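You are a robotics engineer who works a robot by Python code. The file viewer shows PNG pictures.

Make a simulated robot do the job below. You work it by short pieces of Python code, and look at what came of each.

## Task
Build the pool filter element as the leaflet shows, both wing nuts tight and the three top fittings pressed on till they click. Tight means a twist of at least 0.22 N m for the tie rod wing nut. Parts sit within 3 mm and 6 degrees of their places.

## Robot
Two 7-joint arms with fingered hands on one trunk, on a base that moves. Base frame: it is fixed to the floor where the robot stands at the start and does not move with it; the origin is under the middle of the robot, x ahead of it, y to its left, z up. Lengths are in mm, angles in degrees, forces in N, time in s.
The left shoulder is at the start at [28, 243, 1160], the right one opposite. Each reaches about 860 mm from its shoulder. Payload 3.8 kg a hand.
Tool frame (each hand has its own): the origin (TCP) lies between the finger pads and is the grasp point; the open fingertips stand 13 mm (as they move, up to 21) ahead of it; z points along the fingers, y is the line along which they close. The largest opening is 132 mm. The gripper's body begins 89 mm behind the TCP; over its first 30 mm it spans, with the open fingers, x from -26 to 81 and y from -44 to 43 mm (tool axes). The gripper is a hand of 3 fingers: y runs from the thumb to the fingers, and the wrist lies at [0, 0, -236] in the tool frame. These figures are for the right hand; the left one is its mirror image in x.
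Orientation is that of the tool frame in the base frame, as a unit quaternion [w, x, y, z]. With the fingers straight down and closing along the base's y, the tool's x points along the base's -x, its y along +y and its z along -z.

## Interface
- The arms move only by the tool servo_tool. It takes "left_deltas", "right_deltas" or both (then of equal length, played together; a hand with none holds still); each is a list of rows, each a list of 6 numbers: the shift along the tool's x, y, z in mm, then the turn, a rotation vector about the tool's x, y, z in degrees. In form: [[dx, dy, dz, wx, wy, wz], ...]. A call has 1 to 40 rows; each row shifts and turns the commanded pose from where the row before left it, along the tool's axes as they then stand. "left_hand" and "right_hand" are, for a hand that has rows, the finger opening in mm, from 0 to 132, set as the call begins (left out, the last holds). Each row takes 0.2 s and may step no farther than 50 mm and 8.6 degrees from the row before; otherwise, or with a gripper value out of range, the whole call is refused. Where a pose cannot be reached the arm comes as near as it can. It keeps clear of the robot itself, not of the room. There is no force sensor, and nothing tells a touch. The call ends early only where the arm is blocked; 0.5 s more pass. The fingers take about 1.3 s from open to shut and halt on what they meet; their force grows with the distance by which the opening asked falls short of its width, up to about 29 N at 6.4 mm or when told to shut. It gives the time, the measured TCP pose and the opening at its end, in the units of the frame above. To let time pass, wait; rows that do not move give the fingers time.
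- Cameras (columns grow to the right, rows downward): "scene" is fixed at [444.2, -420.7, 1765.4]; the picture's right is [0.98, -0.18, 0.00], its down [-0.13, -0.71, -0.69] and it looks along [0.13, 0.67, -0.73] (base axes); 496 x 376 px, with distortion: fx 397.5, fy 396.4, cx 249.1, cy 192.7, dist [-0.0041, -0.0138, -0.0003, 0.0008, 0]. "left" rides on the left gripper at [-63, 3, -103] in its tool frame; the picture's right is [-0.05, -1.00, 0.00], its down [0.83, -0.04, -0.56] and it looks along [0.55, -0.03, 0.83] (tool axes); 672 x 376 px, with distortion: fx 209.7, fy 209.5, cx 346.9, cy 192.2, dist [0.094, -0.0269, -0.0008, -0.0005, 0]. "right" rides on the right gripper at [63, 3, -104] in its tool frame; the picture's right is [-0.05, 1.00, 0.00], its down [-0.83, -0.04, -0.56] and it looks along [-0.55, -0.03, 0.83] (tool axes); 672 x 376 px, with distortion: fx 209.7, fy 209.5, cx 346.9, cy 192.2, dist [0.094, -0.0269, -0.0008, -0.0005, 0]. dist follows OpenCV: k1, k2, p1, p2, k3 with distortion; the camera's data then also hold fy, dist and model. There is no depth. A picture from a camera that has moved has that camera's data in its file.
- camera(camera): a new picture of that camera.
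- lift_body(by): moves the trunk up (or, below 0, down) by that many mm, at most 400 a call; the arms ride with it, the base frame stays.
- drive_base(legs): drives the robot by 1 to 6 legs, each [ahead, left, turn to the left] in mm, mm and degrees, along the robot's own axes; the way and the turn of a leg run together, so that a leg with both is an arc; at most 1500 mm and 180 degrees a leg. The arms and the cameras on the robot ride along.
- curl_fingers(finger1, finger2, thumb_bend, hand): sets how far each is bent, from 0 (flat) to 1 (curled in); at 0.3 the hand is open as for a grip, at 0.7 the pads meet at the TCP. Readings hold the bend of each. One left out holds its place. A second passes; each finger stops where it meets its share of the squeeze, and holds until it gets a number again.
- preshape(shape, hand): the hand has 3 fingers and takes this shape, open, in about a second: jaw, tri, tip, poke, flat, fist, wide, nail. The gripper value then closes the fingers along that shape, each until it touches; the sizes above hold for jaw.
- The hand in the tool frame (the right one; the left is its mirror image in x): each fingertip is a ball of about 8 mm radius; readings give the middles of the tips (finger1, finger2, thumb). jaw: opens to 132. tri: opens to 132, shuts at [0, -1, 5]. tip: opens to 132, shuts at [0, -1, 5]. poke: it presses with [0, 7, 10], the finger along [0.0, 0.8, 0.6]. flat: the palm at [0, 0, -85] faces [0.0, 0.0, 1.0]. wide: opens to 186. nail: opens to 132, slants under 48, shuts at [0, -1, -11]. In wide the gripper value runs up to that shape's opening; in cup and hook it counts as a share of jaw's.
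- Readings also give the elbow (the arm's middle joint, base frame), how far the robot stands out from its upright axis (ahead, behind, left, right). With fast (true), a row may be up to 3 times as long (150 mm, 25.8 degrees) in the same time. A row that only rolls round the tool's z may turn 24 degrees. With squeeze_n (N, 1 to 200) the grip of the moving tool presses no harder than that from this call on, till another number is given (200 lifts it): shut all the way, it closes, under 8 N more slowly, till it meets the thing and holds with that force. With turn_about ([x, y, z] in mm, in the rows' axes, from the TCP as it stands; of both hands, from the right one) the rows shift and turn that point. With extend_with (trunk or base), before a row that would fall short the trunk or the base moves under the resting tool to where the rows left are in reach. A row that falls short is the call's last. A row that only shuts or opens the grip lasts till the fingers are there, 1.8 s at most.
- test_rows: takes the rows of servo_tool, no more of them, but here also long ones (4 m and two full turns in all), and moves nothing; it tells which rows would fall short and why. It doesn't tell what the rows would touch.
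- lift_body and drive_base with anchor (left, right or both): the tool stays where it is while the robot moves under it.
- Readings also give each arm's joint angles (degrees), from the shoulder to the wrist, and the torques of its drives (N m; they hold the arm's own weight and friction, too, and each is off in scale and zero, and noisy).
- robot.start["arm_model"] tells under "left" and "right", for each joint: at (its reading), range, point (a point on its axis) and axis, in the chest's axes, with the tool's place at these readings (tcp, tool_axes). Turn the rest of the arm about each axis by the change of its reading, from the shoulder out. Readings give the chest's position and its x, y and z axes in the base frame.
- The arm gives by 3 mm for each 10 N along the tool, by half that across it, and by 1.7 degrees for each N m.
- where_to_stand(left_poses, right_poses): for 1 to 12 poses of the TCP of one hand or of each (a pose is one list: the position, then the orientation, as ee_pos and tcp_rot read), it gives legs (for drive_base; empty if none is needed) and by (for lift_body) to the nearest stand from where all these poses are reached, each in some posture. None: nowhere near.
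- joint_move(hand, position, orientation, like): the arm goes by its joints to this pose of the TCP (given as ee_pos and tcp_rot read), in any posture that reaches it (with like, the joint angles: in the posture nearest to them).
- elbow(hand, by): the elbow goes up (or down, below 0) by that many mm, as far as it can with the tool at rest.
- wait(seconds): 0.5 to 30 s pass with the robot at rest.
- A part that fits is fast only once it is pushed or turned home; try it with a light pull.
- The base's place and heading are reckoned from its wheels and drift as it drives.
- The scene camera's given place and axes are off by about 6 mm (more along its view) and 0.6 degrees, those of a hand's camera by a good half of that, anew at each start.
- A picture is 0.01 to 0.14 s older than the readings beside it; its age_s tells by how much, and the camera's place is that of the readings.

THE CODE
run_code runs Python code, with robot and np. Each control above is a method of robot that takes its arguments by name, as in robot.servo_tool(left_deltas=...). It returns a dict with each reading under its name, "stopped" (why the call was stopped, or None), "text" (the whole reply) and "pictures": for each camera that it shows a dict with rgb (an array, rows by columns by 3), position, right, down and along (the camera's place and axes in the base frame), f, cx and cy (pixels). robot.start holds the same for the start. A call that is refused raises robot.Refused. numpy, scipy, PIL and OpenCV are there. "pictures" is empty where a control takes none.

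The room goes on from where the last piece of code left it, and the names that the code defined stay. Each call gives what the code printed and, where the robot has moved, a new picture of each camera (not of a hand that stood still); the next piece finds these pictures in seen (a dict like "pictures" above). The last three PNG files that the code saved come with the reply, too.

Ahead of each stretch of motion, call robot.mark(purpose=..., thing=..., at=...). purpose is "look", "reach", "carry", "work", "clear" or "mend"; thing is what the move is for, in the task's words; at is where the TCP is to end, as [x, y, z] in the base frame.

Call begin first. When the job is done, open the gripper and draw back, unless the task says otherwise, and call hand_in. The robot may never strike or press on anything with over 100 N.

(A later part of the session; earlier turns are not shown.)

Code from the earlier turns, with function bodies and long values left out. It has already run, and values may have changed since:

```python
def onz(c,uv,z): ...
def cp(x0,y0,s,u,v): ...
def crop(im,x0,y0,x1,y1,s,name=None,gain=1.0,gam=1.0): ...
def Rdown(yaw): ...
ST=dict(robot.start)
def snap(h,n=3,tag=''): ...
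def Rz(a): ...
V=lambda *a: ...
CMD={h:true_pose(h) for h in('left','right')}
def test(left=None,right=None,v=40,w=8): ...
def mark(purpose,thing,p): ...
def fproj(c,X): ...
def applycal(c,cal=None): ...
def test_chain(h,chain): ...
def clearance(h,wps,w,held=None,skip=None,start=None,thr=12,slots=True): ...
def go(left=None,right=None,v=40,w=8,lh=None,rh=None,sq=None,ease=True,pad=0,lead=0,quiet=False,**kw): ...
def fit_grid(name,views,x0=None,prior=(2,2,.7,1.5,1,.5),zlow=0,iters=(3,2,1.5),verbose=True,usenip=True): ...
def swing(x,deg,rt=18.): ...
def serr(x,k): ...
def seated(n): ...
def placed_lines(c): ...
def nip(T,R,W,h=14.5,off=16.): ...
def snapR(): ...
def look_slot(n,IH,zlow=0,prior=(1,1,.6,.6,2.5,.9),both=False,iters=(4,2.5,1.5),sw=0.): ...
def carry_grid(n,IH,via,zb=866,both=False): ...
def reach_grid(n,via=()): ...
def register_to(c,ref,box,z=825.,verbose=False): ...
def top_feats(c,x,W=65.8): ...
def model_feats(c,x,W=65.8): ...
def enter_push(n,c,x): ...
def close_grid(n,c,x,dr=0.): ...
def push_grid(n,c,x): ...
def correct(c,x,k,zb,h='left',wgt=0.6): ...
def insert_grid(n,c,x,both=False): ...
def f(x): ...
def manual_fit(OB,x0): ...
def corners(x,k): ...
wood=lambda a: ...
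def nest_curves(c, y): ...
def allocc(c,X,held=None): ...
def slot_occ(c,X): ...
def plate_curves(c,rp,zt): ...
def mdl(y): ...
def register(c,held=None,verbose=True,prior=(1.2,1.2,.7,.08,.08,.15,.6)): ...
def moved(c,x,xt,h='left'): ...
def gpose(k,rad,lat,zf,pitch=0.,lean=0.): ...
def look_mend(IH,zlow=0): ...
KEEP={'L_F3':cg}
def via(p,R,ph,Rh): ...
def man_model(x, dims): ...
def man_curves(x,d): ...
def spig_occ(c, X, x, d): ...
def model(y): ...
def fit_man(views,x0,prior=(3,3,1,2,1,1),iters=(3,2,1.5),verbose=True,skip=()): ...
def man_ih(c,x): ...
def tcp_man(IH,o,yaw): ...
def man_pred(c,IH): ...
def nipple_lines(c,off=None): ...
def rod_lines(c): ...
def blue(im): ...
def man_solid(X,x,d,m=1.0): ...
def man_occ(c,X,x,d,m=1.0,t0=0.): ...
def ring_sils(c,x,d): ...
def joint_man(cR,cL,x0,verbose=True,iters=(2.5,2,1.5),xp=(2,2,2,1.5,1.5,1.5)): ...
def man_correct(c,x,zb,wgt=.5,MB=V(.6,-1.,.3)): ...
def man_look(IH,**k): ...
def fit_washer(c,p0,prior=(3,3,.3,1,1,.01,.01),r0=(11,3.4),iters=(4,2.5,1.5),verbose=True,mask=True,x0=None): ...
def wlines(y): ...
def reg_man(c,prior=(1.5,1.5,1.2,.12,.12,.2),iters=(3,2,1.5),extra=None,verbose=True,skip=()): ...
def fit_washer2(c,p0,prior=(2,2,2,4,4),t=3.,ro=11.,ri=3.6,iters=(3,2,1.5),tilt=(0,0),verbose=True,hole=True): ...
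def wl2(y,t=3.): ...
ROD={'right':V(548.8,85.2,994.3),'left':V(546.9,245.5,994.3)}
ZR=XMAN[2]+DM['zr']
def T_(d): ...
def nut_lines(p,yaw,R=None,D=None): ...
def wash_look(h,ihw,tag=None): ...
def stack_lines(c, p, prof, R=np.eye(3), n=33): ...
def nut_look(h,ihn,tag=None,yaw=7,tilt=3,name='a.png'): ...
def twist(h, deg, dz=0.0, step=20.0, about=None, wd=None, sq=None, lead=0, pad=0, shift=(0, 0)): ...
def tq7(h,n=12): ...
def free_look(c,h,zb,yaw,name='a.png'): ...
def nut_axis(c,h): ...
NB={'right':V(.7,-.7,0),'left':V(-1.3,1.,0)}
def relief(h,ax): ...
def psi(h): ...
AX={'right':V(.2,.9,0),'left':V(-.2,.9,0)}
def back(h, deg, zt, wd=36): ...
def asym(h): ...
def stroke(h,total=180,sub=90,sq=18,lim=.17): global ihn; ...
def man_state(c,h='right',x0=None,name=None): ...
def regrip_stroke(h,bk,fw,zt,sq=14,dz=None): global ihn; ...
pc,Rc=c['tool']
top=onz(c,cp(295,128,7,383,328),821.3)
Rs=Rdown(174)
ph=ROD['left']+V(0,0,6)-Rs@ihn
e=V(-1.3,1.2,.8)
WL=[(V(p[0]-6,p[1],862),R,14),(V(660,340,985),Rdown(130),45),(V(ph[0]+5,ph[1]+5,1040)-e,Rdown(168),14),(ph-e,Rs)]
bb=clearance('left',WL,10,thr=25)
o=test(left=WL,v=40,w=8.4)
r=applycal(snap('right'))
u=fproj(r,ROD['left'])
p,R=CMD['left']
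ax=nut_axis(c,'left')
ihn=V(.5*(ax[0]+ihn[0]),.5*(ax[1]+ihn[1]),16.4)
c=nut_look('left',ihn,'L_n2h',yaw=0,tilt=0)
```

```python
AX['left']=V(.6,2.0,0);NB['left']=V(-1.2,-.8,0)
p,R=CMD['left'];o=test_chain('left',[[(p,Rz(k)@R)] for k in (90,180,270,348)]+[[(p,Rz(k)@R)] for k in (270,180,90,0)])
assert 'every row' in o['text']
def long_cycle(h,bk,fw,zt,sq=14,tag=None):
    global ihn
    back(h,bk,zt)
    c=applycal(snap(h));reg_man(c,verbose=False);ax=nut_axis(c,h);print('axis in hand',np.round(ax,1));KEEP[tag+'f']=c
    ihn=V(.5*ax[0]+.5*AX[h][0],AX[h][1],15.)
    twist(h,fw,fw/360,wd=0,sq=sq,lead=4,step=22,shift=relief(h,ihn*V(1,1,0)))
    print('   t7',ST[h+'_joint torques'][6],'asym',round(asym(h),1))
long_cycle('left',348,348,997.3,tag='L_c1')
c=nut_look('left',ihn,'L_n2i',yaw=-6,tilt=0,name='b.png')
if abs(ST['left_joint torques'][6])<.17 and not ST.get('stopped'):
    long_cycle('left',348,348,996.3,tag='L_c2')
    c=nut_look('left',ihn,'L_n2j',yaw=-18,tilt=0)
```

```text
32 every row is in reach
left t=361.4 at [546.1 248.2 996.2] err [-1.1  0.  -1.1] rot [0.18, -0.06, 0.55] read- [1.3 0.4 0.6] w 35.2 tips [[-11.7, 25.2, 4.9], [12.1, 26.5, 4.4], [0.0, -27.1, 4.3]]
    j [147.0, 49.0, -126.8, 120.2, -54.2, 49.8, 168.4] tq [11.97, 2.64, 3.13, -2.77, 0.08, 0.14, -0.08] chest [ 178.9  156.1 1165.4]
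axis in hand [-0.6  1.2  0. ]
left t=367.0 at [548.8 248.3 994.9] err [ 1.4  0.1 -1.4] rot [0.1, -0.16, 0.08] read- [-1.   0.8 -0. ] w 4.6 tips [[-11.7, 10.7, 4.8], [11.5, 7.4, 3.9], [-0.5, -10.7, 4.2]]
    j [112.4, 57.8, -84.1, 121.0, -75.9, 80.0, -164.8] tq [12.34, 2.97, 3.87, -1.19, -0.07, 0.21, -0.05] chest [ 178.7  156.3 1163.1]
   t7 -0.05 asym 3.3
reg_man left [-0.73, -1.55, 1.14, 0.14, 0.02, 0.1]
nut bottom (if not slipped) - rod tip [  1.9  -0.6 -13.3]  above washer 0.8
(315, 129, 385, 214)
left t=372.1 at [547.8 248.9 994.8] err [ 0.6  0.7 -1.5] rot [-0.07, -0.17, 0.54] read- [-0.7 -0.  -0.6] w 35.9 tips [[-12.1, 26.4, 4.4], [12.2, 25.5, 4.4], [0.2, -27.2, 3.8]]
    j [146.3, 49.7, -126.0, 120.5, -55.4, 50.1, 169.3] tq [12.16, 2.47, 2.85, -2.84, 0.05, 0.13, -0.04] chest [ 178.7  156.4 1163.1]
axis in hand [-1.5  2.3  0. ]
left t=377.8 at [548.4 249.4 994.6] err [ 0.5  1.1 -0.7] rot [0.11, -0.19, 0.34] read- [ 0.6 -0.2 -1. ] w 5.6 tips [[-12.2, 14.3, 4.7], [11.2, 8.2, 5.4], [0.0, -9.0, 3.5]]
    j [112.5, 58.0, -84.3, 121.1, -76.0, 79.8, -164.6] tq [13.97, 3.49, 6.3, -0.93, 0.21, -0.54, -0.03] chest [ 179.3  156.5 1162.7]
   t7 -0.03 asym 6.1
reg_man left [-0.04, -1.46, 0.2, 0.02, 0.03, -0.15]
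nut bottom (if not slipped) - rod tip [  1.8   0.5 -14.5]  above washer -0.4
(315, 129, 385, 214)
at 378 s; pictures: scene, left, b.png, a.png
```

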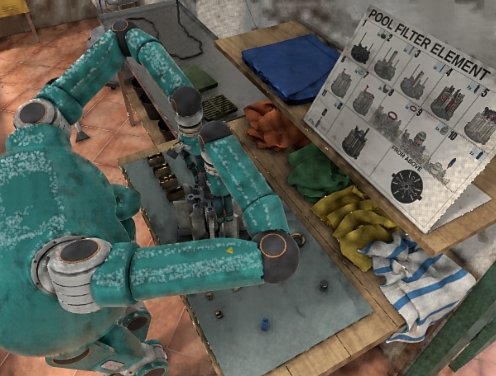

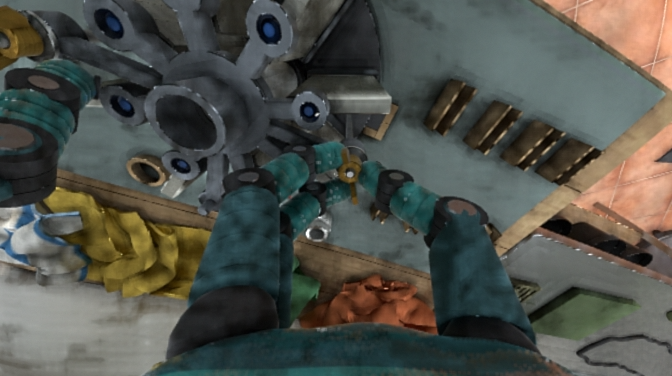

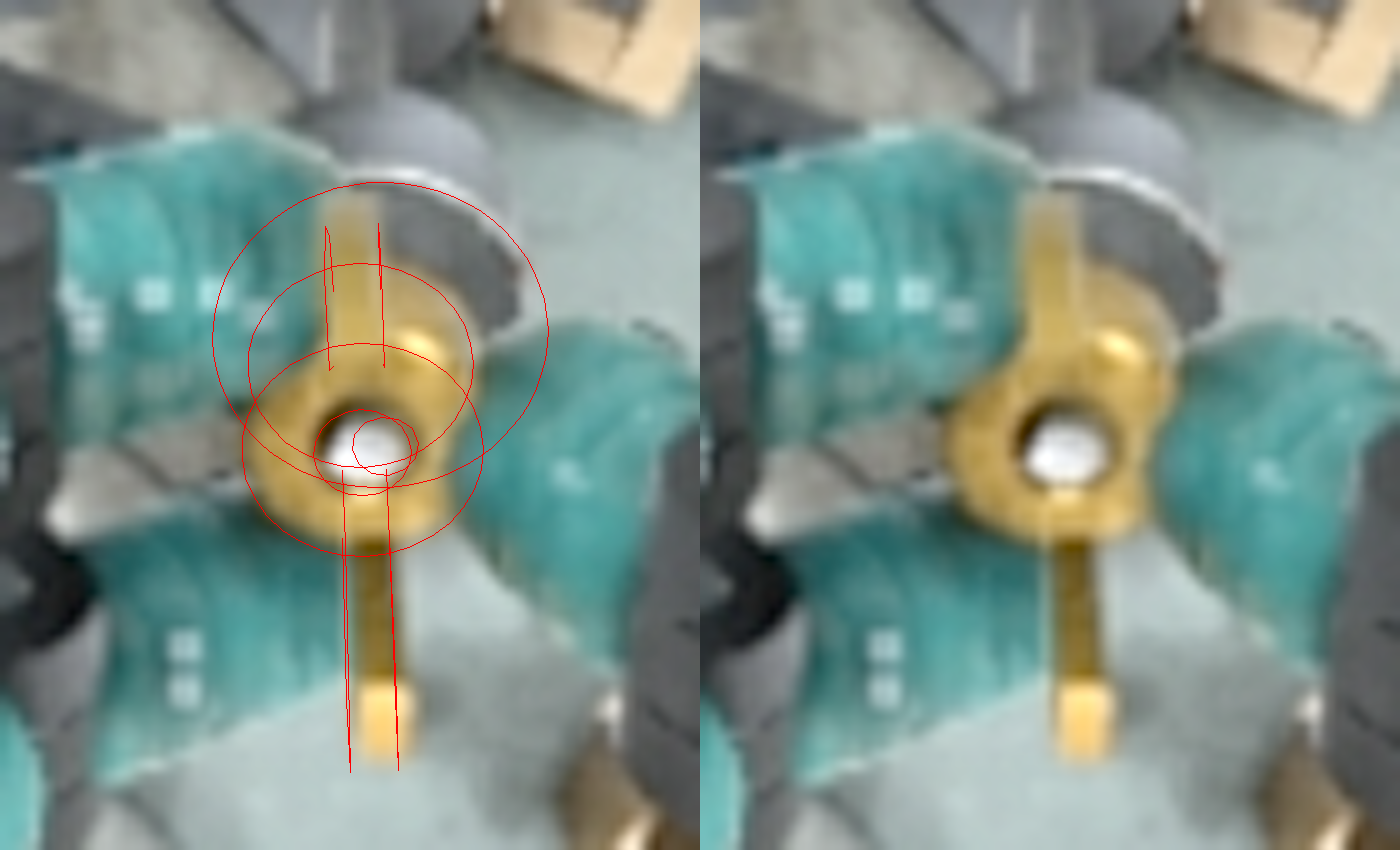

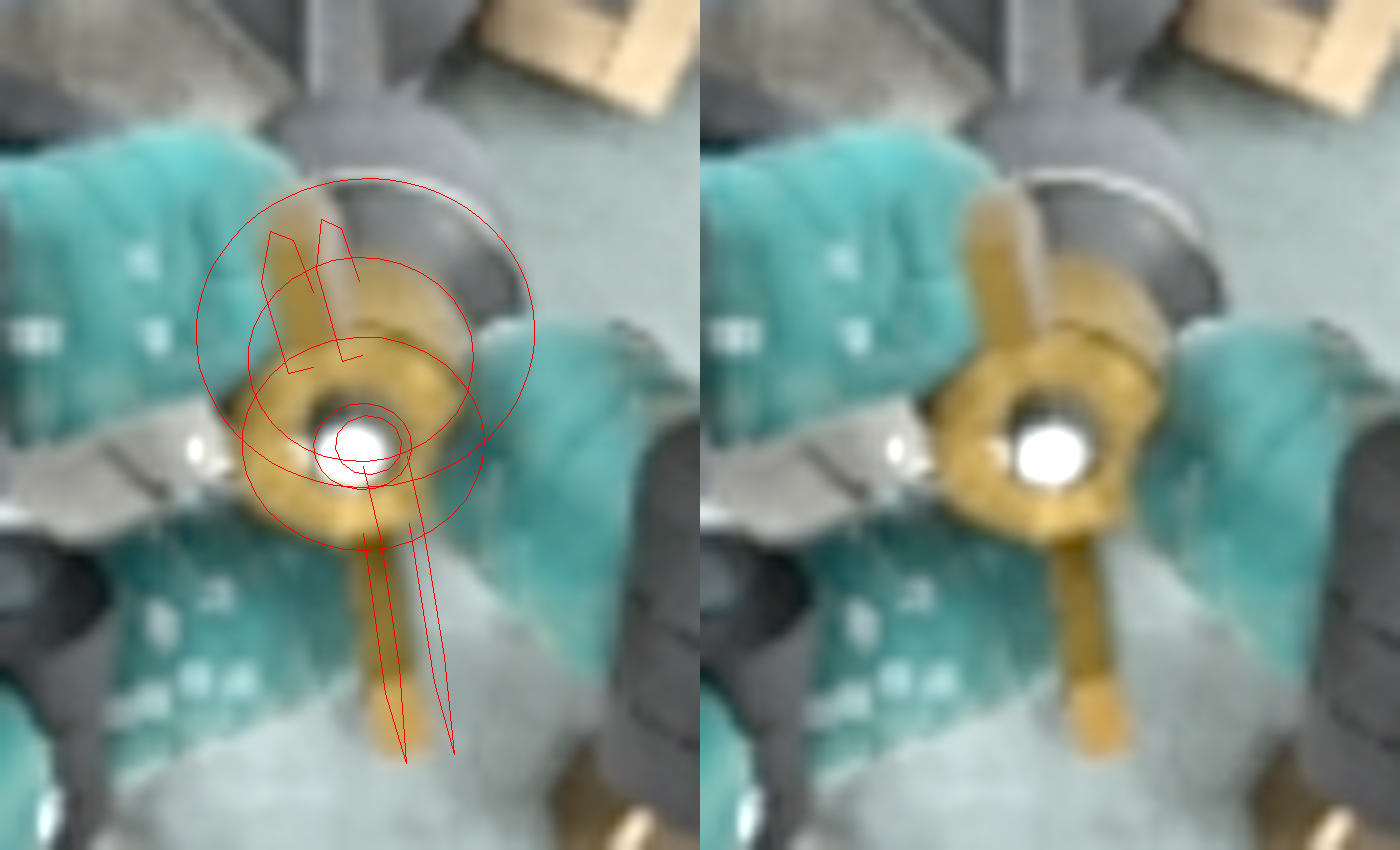

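```python
NB['left']=V(-.3,-.7,0)
long_cycle('left',348,348,996.0,tag='L_c3')
c=nut_look('left',ihn,'L_n2k',yaw=-24,tilt=0,name='b.png')
if abs(ST['left_joint torques'][6])<.17 and not ST.get('stopped'):
    long_cycle('left',204,180,995.6,tag='L_c4')
    c=nut_look('left',ihn,'L_n2l',yaw=0,tilt=0)
    r=applycal(snap('right'));man_state(r,x0=[0])
```

```text
left t=382.7 at [546.6 248.  993.4] err [ 0.3 -0.1 -2.6] rot [-0.02, -0.26, 0.22] read- [-2.5  2.   0. ] w 36.2 tips [[-11.7, 25.7, 4.6], [12.3, 26.5, 4.9], [-0.4, -27.5, 4.4]]
    j [143.3, 50.2, -123.8, 120.5, -57.9, 51.2, 170.8] tq [12.41, 3.12, 2.87, -2.53, -0.04, -0.06, -0.06] chest [ 175.6  156.3 1166.3]
axis in hand [1.8 1.5 0. ]
left t=388.4 at [547.6 249.6 993.1] err [ 2.2  1.9 -2. ] rot [-0.06, -0.77, 0.12] read- [-0.4  1.  -0.8] w 8.2 tips [[-11.6, 15.0, 4.2], [11.6, 9.9, 4.1], [0.0, -8.5, 2.9]]
    j [111.4, 57.8, -83.9, 121.6, -77.2, 79.7, -164.0] tq [13.44, 2.62, 5.45, 0.4, 0.92, -0.44, -0.06] chest [ 178.4  155.9 1165. ]
   t7 -0.06 asym 5.1
reg_man left [-0.29, -0.7, 0.19, -0.03, 0.02, -0.14]
nut bottom (if not slipped) - rod tip [  2.5   1.9 -16. ]  above washer -1.9
(315, 131, 385, 216)
left t=393.0 at [548.9 245.8 994.7] err [-0.1  0.6 -0.9] rot [-0.1, 0.08, -0.01] read- [-0.1  0.3 -0.6] w 35.2 tips [[-11.6, 26.2, 4.9], [12.7, 26.2, 4.2], [0.2, -26.8, 3.9]]
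    j [127.9, 56.4, -103.2, 120.3, -68.8, 66.6, 34.8] tq [13.43, 3.32, 4.68, -2.3, 0.07, 0.13, -0.06] chest [ 179.   155.5 1164.5]
axis in hand [1.6 0.  0. ]
left t=397.2 at [548.5 247.7 993.6] err [ 3.5  0.8 -1.5] rot [0.12, -0.42, 0.48] read- [-0.7  2.   1.2] w 2.9 tips [[-12.0, 12.9, 7.0], [12.5, -1.5, 2.0], [-0.1, -6.8, 2.4]]
    j [113.0, 57.7, -85.2, 121.0, -76.0, 79.1, -140.4] tq [11.28, 1.06, 4.09, 0.63, 1.0, -0.46, -0.21] chest [ 179.6  156.3 1165.2]
   t7 -0.21 asym 14.4
reg_man left [0.07, 0.35, 2.18, -0.03, 0.0, 0.07]
nut bottom (if not slipped) - rod tip [  4.    1.9 -13.5]  above washer 0.6
(315, 131, 385, 216)
manifold 234 [-1.64, 0.55, 0.45, -0.11, -0.35, -0.23] ring z R,L 0.9 -0.0
at 397 s; pictures: scene, left, b.png, a.png
```

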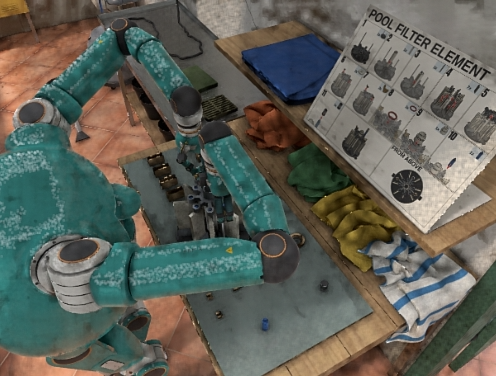

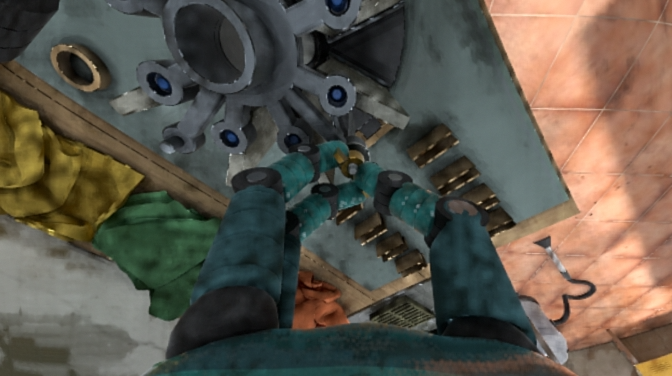

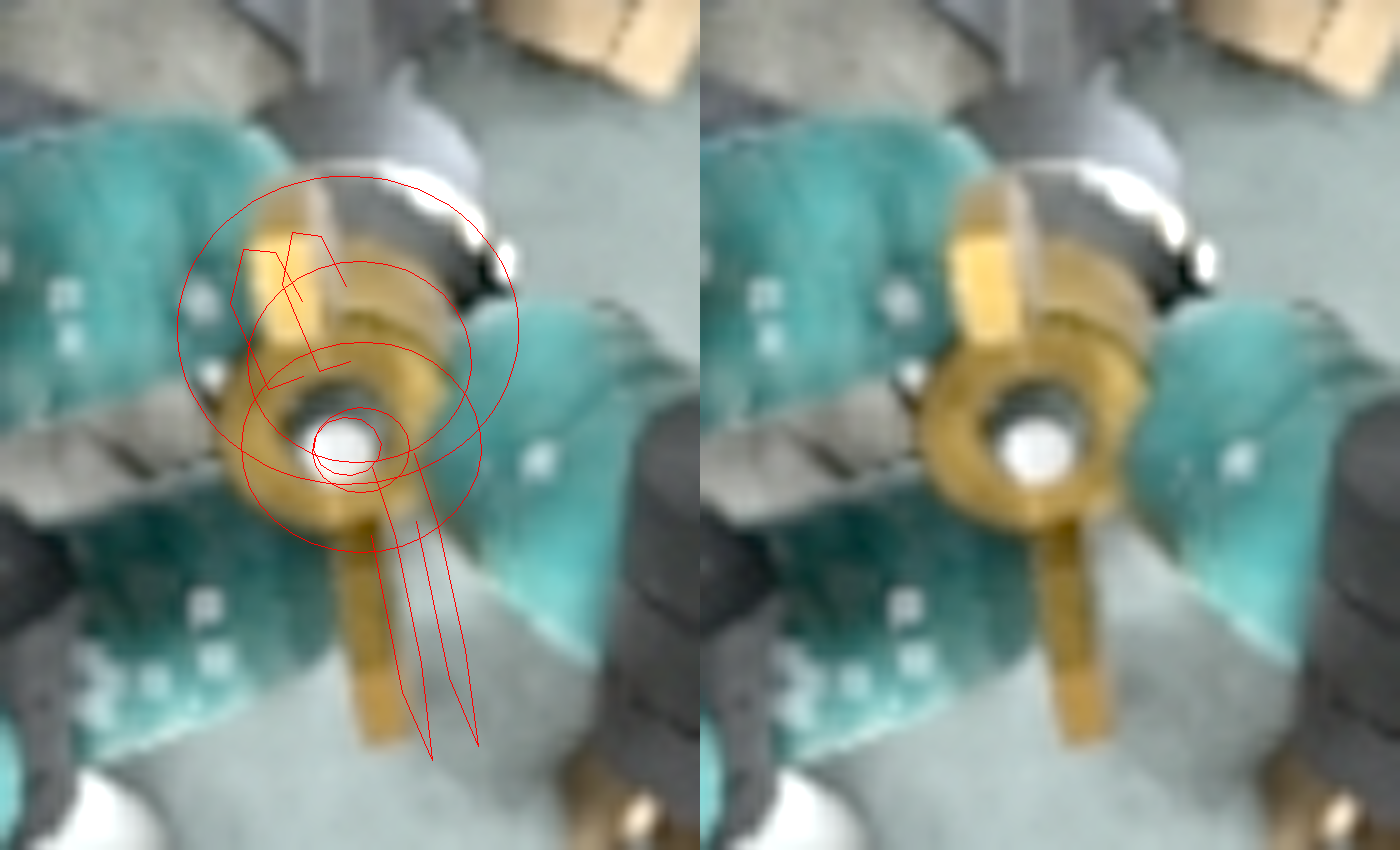

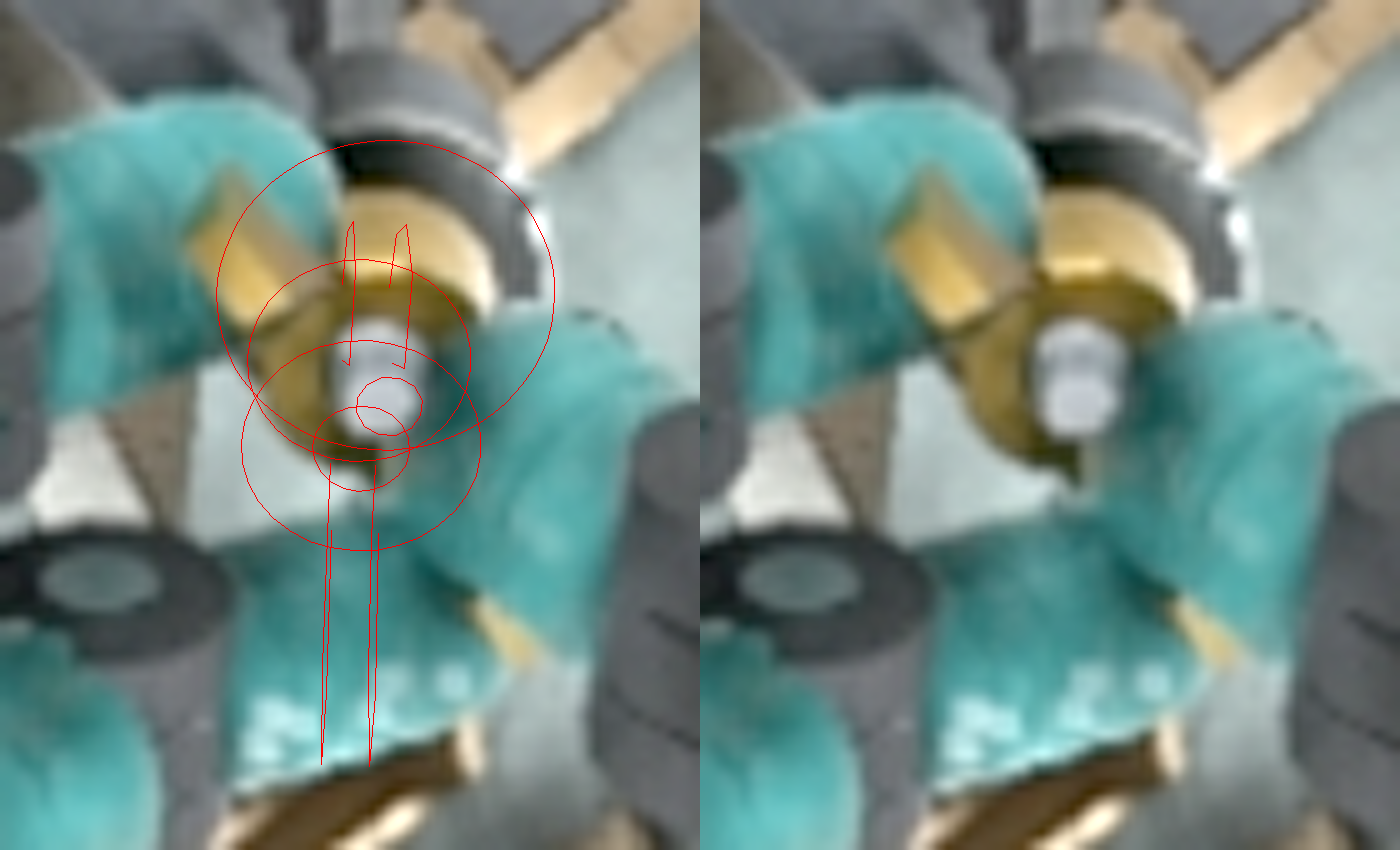

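```python
AXA=V(6,-.7,0)
def to_pegs(h,psi_w,zt,wd=42,lagdeg=69,turn=None):
    # hand ends lagdeg clockwise of the square grip, nut axis at AXA
    p,R=CMD[h];Rn=Rz(turn)@R;pn=ROD[h]-NB[h]-Rn@AXA;ab=(ROD[h]-NB[h]-p)@R;ab[2]=0
    a=p+R@ab;pe=a+Rz(turn)@(p-a)
    return twist(h,-turn,p[2]-zt,step=24,about=ab,wd=wd,lead=2,shift=(pn-pe)[:2])
print(psi('left'))
NB['left']=V(-.6,-.3,0)
to_pegs('left',-96,1000.6,turn=150)
c=applycal(snap('left'));reg_man(c);KEEP['L_n2m']=c;print(psi('left'),nut_axis(c,'left'))
free_look(c,'left',ZR+2.6,84,'a.png')
```

```text
-136.0
left t=400.8 at [554.8 249.7 998. ] err [ 1.6  1.8 -2.6] rot [-0.01, -0.17, 0.1] read- [-1.7 -0.1 -0.4] w 42.6 tips [[-11.3, 28.4, 4.7], [12.4, 29.1, 5.3], [0.5, -30.3, 3.8]]
    j [124.5, 57.3, -99.1, 119.6, -70.2, 69.9, 5.0] tq [13.37, 2.91, 4.84, -1.86, -0.05, 0.02, 0.03] chest [ 179.3  155.9 1165.3]
reg_man left [-0.95, 0.41, 1.19, 0.02, 0.03, 0.1]
14.000000000000027 [ 7.9 -2.8  0. ]
(321, 142, 391, 222)
at 401 s; pictures: scene, left, a.png
```

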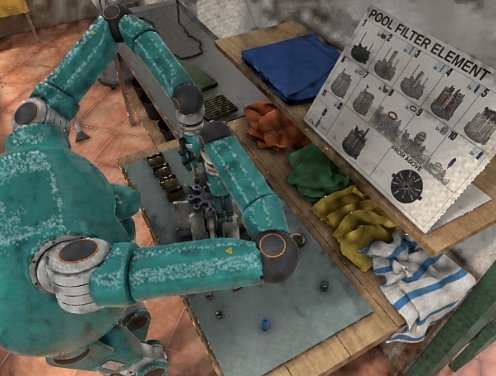

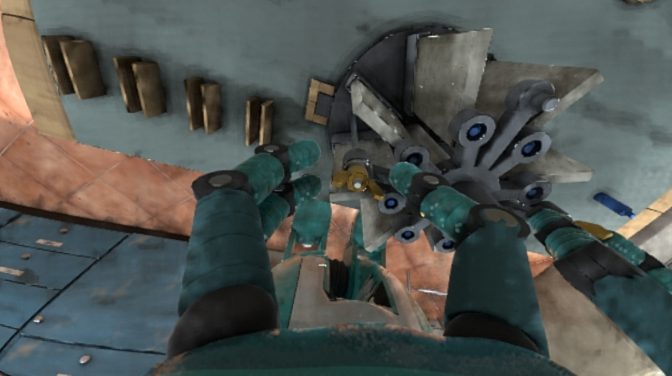

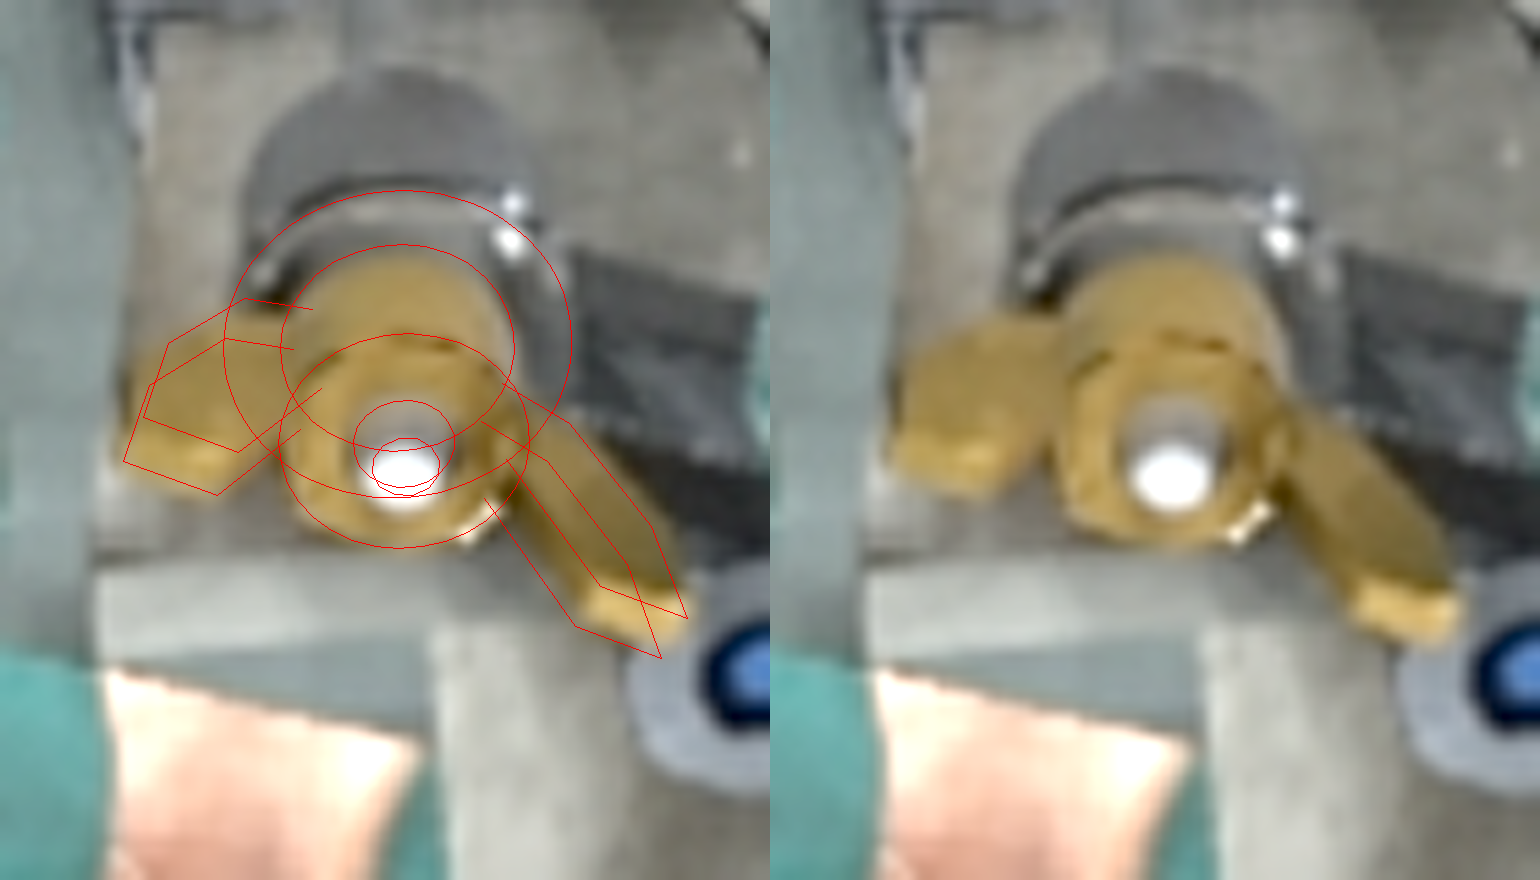

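```python
p,R=CMD['left']
go(left=[(p+R@V(2.0,-2.0,0),R)],lh=14,sq=20,v=3,pad=3,lead=0)
c=applycal(snap('left'));reg_man(c);KEEP['L_n2n']=c;print(psi('left'),nut_axis(c,'left'))
free_look(c,'left',ZR+2.6,86,'a.png')
```

```text
left t=402.1 at [552.1 246.5 998.1] err [ 0.4  1.  -2.5] rot [-0.03, -0.17, 0.26] read- [-0.4  0.3  0.5] w 14.3 tips [[-11.9, 10.7, 4.5], [12.6, 13.5, 3.3], [-0.6, -13.0, 3.1]]
    j [124.5, 57.0, -98.9, 119.7, -70.2, 69.8, 5.5] tq [12.64, 3.23, 4.19, -1.09, 0.2, 0.18, 0.03] chest [ 179.3  155.9 1165.3]
reg_man left [0.53, 0.97, 1.12, 0.04, 0.09, -0.08]
14.000000000000027 [ 6.  -0.5  0. ]
(318, 140, 388, 220)
at 402 s; pictures: scene, left, a.png
```

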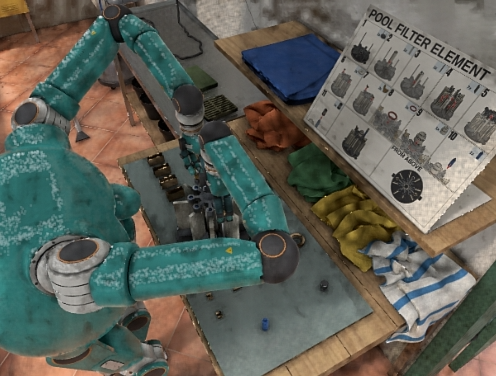

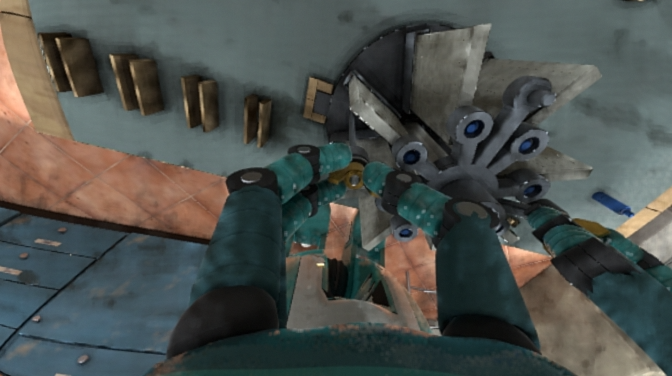

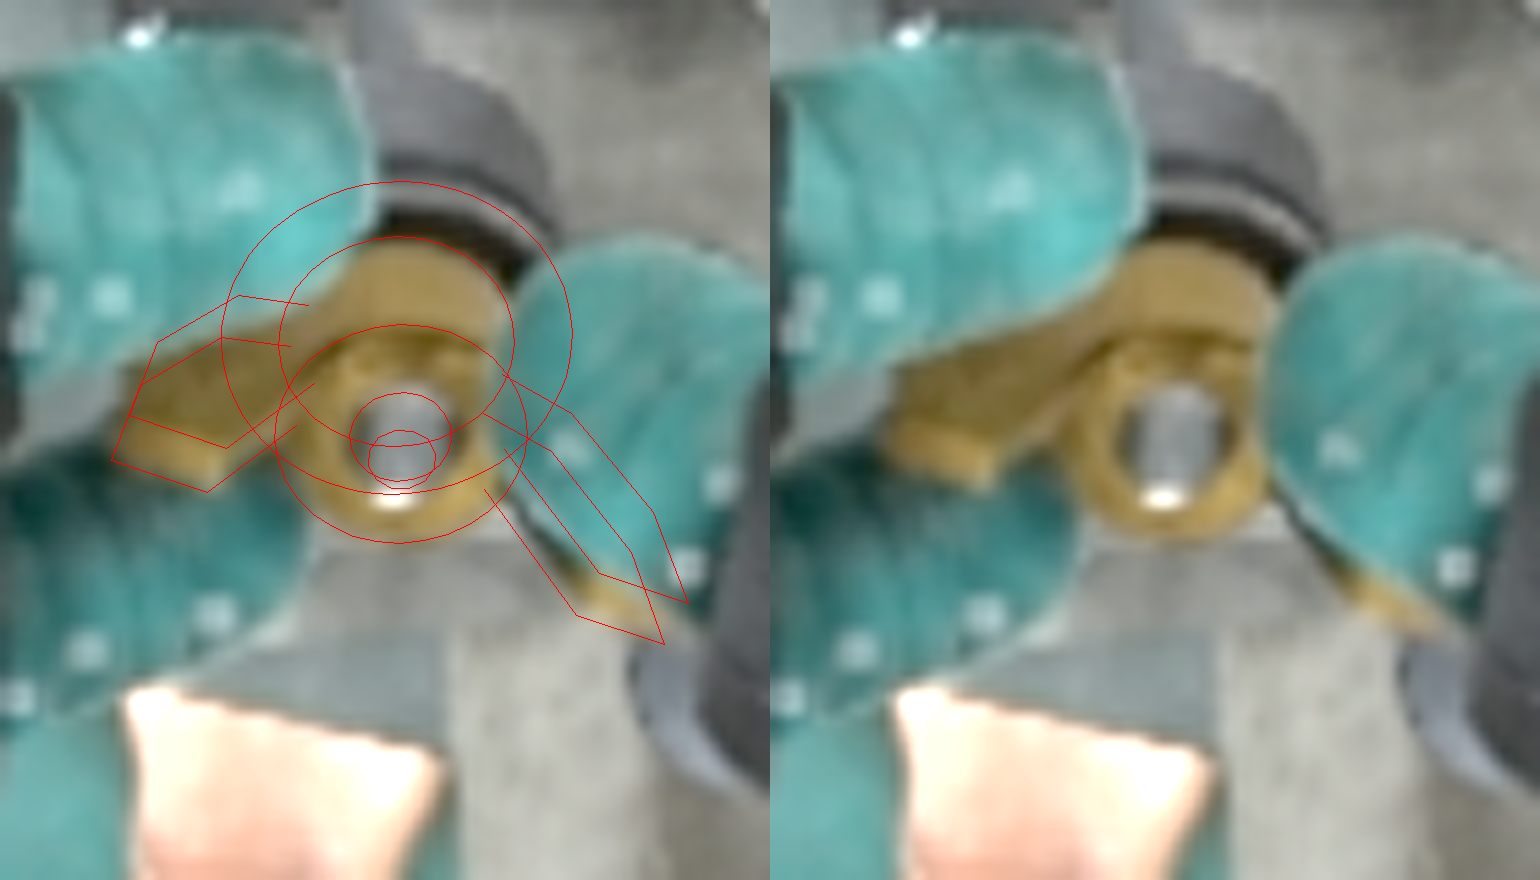

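```python
def tighten(h,target,maxdeg=120,step=10):
    sg=1 if h=='right' else -1;done=0;H=[]
    while done<maxdeg:
        twist(h,step,step/360,step=8,about=AXA);done+=step
        t=sg*ST[h+'_joint torques'][6];H.append((done,t))
        if t>=target or ST.get('stopped'): break
        if t>target-.12: step=min(step,6)
    print(H);return H
mark('work','tie rod wing nut',CMD['left'][0])
H=tighten('left',.33,70)
c=applycal(snap('left'));reg_man(c);KEEP['L_n2o']=c;print(psi('left'),nut_axis(c,'left'))
free_look(c,'left',ZR+2.6,psi('left')+76,'a.png')
```

```text
left t=403.6 at [553.5 246.7 998.6] err [ 1.5  2.2 -2. ] rot [-0.05, -0.14, 0.37] read- [-1.  -0.2 -1.4] w 13.6 tips [[-11.3, 14.4, 4.9], [12.1, 12.9, 5.0], [0.2, -14.9, 2.7]]
    j [123.3, 57.0, -97.4, 119.5, -70.7, 70.8, -4.1] tq [12.29, 2.4, 4.51, -1.2, 0.33, -0.05, -0.17] chest [ 179.3  156.  1165.4]
left t=404.4 at [553.1 246.2 997.5] err [ 1.   2.7 -3. ] rot [-0.1, -0.05, 0.67] read- [-0.5 -0.9  0.4] w 13.0 tips [[-12.5, 15.7, 5.3], [12.1, 12.9, 5.0], [0.2, -14.9, 2.7]]
    j [122.1, 57.1, -96.0, 119.5, -71.2, 71.7, -13.5] tq [11.5, 3.12, 3.92, -0.34, 0.47, 0.22, -0.19] chest [ 179.5  155.9 1165.3]
left t=405.2 at [553.1 243.7 998.3] err [ 1.1  1.3 -2.2] rot [-0.13, -0.25, 0.75] read- [-1.4  0.3  0.3] w 12.9 tips [[-12.5, 15.7, 5.3], [12.1, 12.9, 5.0], [-0.3, -13.7, 4.3]]
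    j [122.9, 57.1, -95.9, 119.7, -71.2, 71.9, -23.0] tq [11.56, 2.44, 3.99, -0.21, 0.5, 0.36, -0.28] chest [ 179.2  155.2 1163.3]
left t=405.7 at [552.8 242.6 999.2] err [ 0.9  0.9 -1.3] rot [0.12, 0.1, 0.72] read- [-0.2  0.4 -1.5] w 13.0 tips [[-12.5, 15.7, 5.3], [12.1, 12.9, 5.0], [0.0, -13.9, 2.8]]
    j [122.2, 56.8, -95.0, 119.4, -71.1, 72.7, -28.9] tq [11.97, 2.01, 4.05, -0.14, 0.71, 0.36, -0.14] chest [ 179.2  155.3 1163.4]
left t=406.3 at [554.3 242.4 997.5] err [ 2.6  1.2 -3. ] rot [0.08, 0.08, 0.73] read- [-1.9  0.1  0.3] w 13.0 tips [[-12.5, 15.7, 5.3], [12.1, 12.9, 5.0], [0.0, -13.2, 3.9]]
    j [121.5, 56.8, -94.1, 119.3, -71.4, 73.3, -34.7] tq [12.33, 2.42, 4.07, -0.61, 0.51, 0.58, -0.29] chest [ 179.1  155.1 1163.4]
left t=406.9 at [552.6 242.9 998.7] err [ 1.1  2.3 -1.8] rot [0.06, 0.04, 0.55] read- [-2.8 -1.2 -0.1] w 12.9 tips [[-12.5, 15.7, 5.3], [12.2, 13.7, 4.9], [0.0, -13.2, 3.9]]
    j [120.8, 56.7, -93.2, 119.4, -71.8, 73.8, -40.4] tq [12.19, 2.52, 3.96, -0.23, 0.35, 0.47, -0.22] chest [ 179.2  155.1 1163.4]
left t=407.6 at [552.4 242.  997.8] err [ 1.3  1.9 -2.7] rot [0.19, 0.06, 0.57] read- [-1.3 -1.4  0.6] w 13.0 tips [[-12.5, 15.7, 5.3], [12.2, 13.7, 4.9], [-0.9, -13.3, 2.4]]
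    j [121.0, 56.5, -93.6, 119.4, -71.7, 73.5, -46.3] tq [12.1, 2.38, 3.86, 0.06, 0.25, 0.13, -0.22] chest [ 179.   155.2 1163.7]
left t=408.1 at [551.7 240.6 998.6] err [ 1.   1.1 -1.9] rot [0.1, 0.11, 0.8] read- [-0.9 -0.3 -0.1] w 12.9 tips [[-12.5, 15.7, 5.3], [12.2, 13.7, 4.9], [-0.5, -13.7, 3.4]]
    j [120.4, 56.5, -92.8, 119.4, -72.0, 74.1, -51.9] tq [12.2, 2.78, 4.38, -0.28, 0.3, 0.73, -0.33] chest [ 179.   155.  1163.7]
[(10, 0.17), (20, 0.19), (30, 0.28), (36, 0.14), (42, 0.29), (48, 0.22), (54, 0.22), (60, 0.33)]
reg_man left [0.24, 0.46, 0.95, 0.01, -0.18, 0.08]
-45.99999999999998 [ 6.7 -0.5  0. ]
(318, 140, 388, 220)
at 408 s; pictures: scene, left, a.png
```

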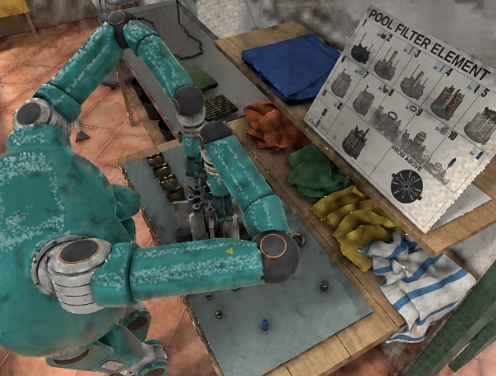

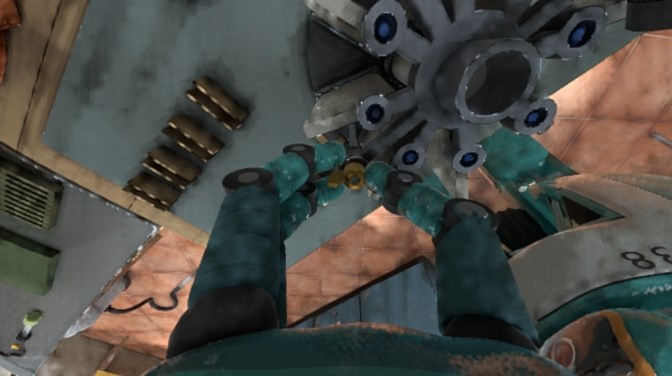

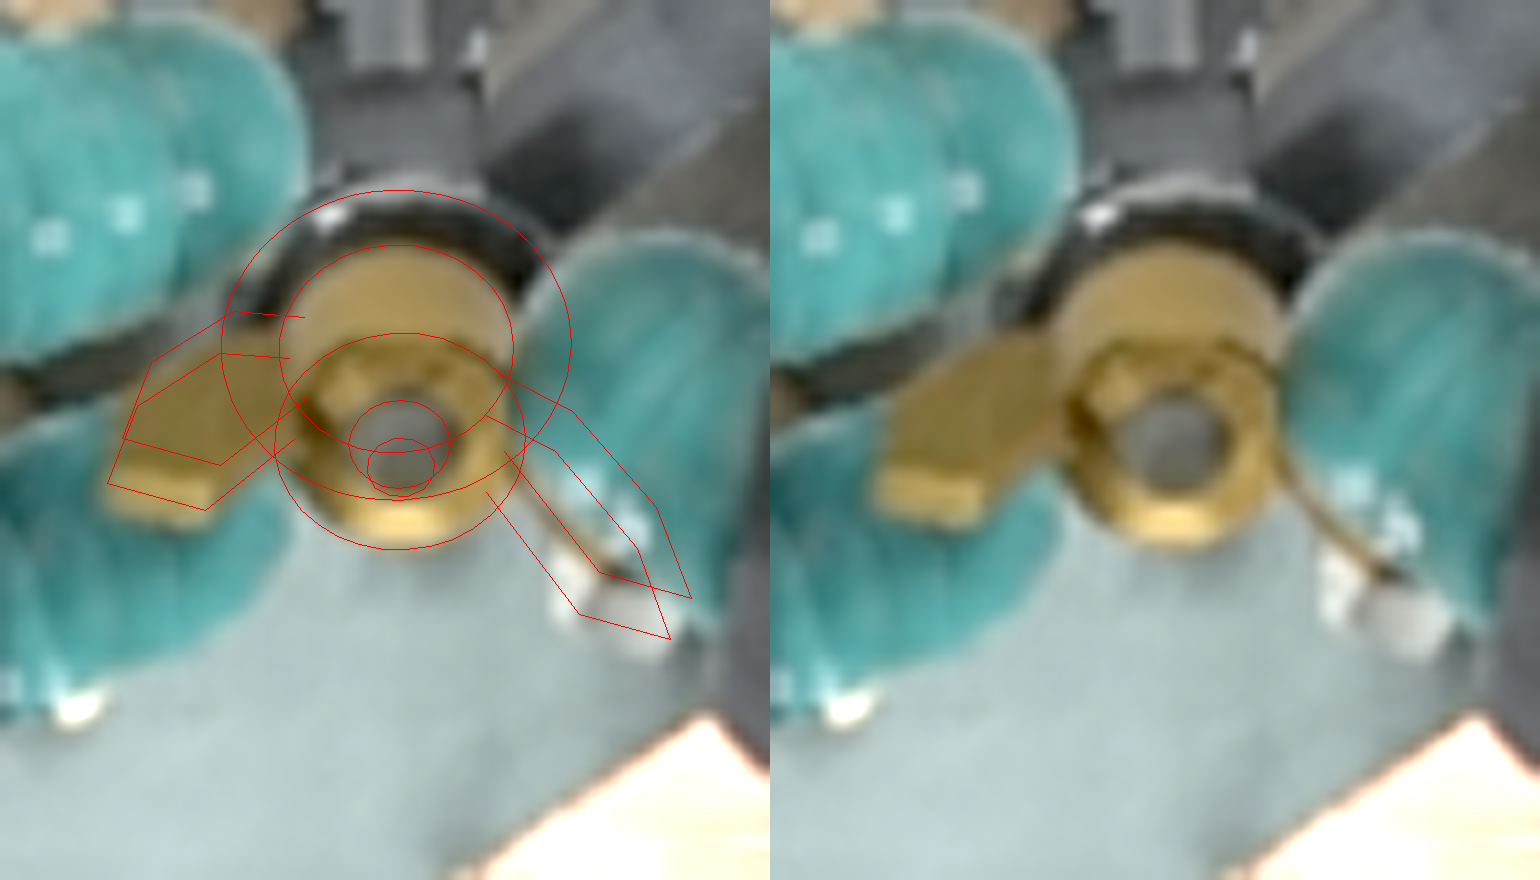

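```python
print(psi('right'));NB['right']=V(1.1,-.6,0)
p,R=CMD['right'];o=test_chain('right',[[(p,Rz(-k)@R)] for k in (74,130,190,250)])
mark('reach','tie rod wing nut',V(*ROD['right'][:2],999))
p,R=CMD['right'];h='right';Rn=Rz(-74)@R;pn=ROD[h]-NB[h]-Rn@AXA;ab=(ROD[h]-NB[h]-p)@R;ab[2]=0;a=p+R@ab;pe=a+Rz(-74)@(p-a)
twist(h,74,p[2]-998.4,step=20,about=ab,wd=42,shift=(pn-pe)[:2])
c=applycal(snap('right'));reg_man(c);KEEP['R_t1']=c;print(psi('right'),nut_axis(c,'right'))
free_look(c,'right',ZR+2.6,162,'a.png')
cc=dict(c);man_state(cc,x0=[0]);
```

```text
165.6600000000004
12 every row is in reach
right t=409.4 at [ 548.7   92.1 1000.8] err [1.9 0.3 2.4] rot [0.14, 0.04, 0.14] read- [-0.2 -0.7 -0.6] w 41.9 tips [[12.4, 29.3, 4.8], [-11.4, 29.9, 5.6], [0.4, -30.1, 4.2]]
    j [98.0, 48.9, -64.4, 117.6, 97.6, -95.5, -91.3] tq [13.28, 5.22, 6.79, -1.1, 0.08, -0.17, 0.02] chest [ 179.9  156.2 1163.6]
reg_man right [0.12, -0.42, 1.1, -0.02, 0.02, 0.14]
91.66000000000037 [6.4 0.3 0. ]
(314, 126, 384, 206)
manifold 416 [-0.51, 1.52, 0.02, -0.14, 0.11, -0.01] ring z R,L -0.1 0.2
at 409 s; pictures: scene, right, a.png
```

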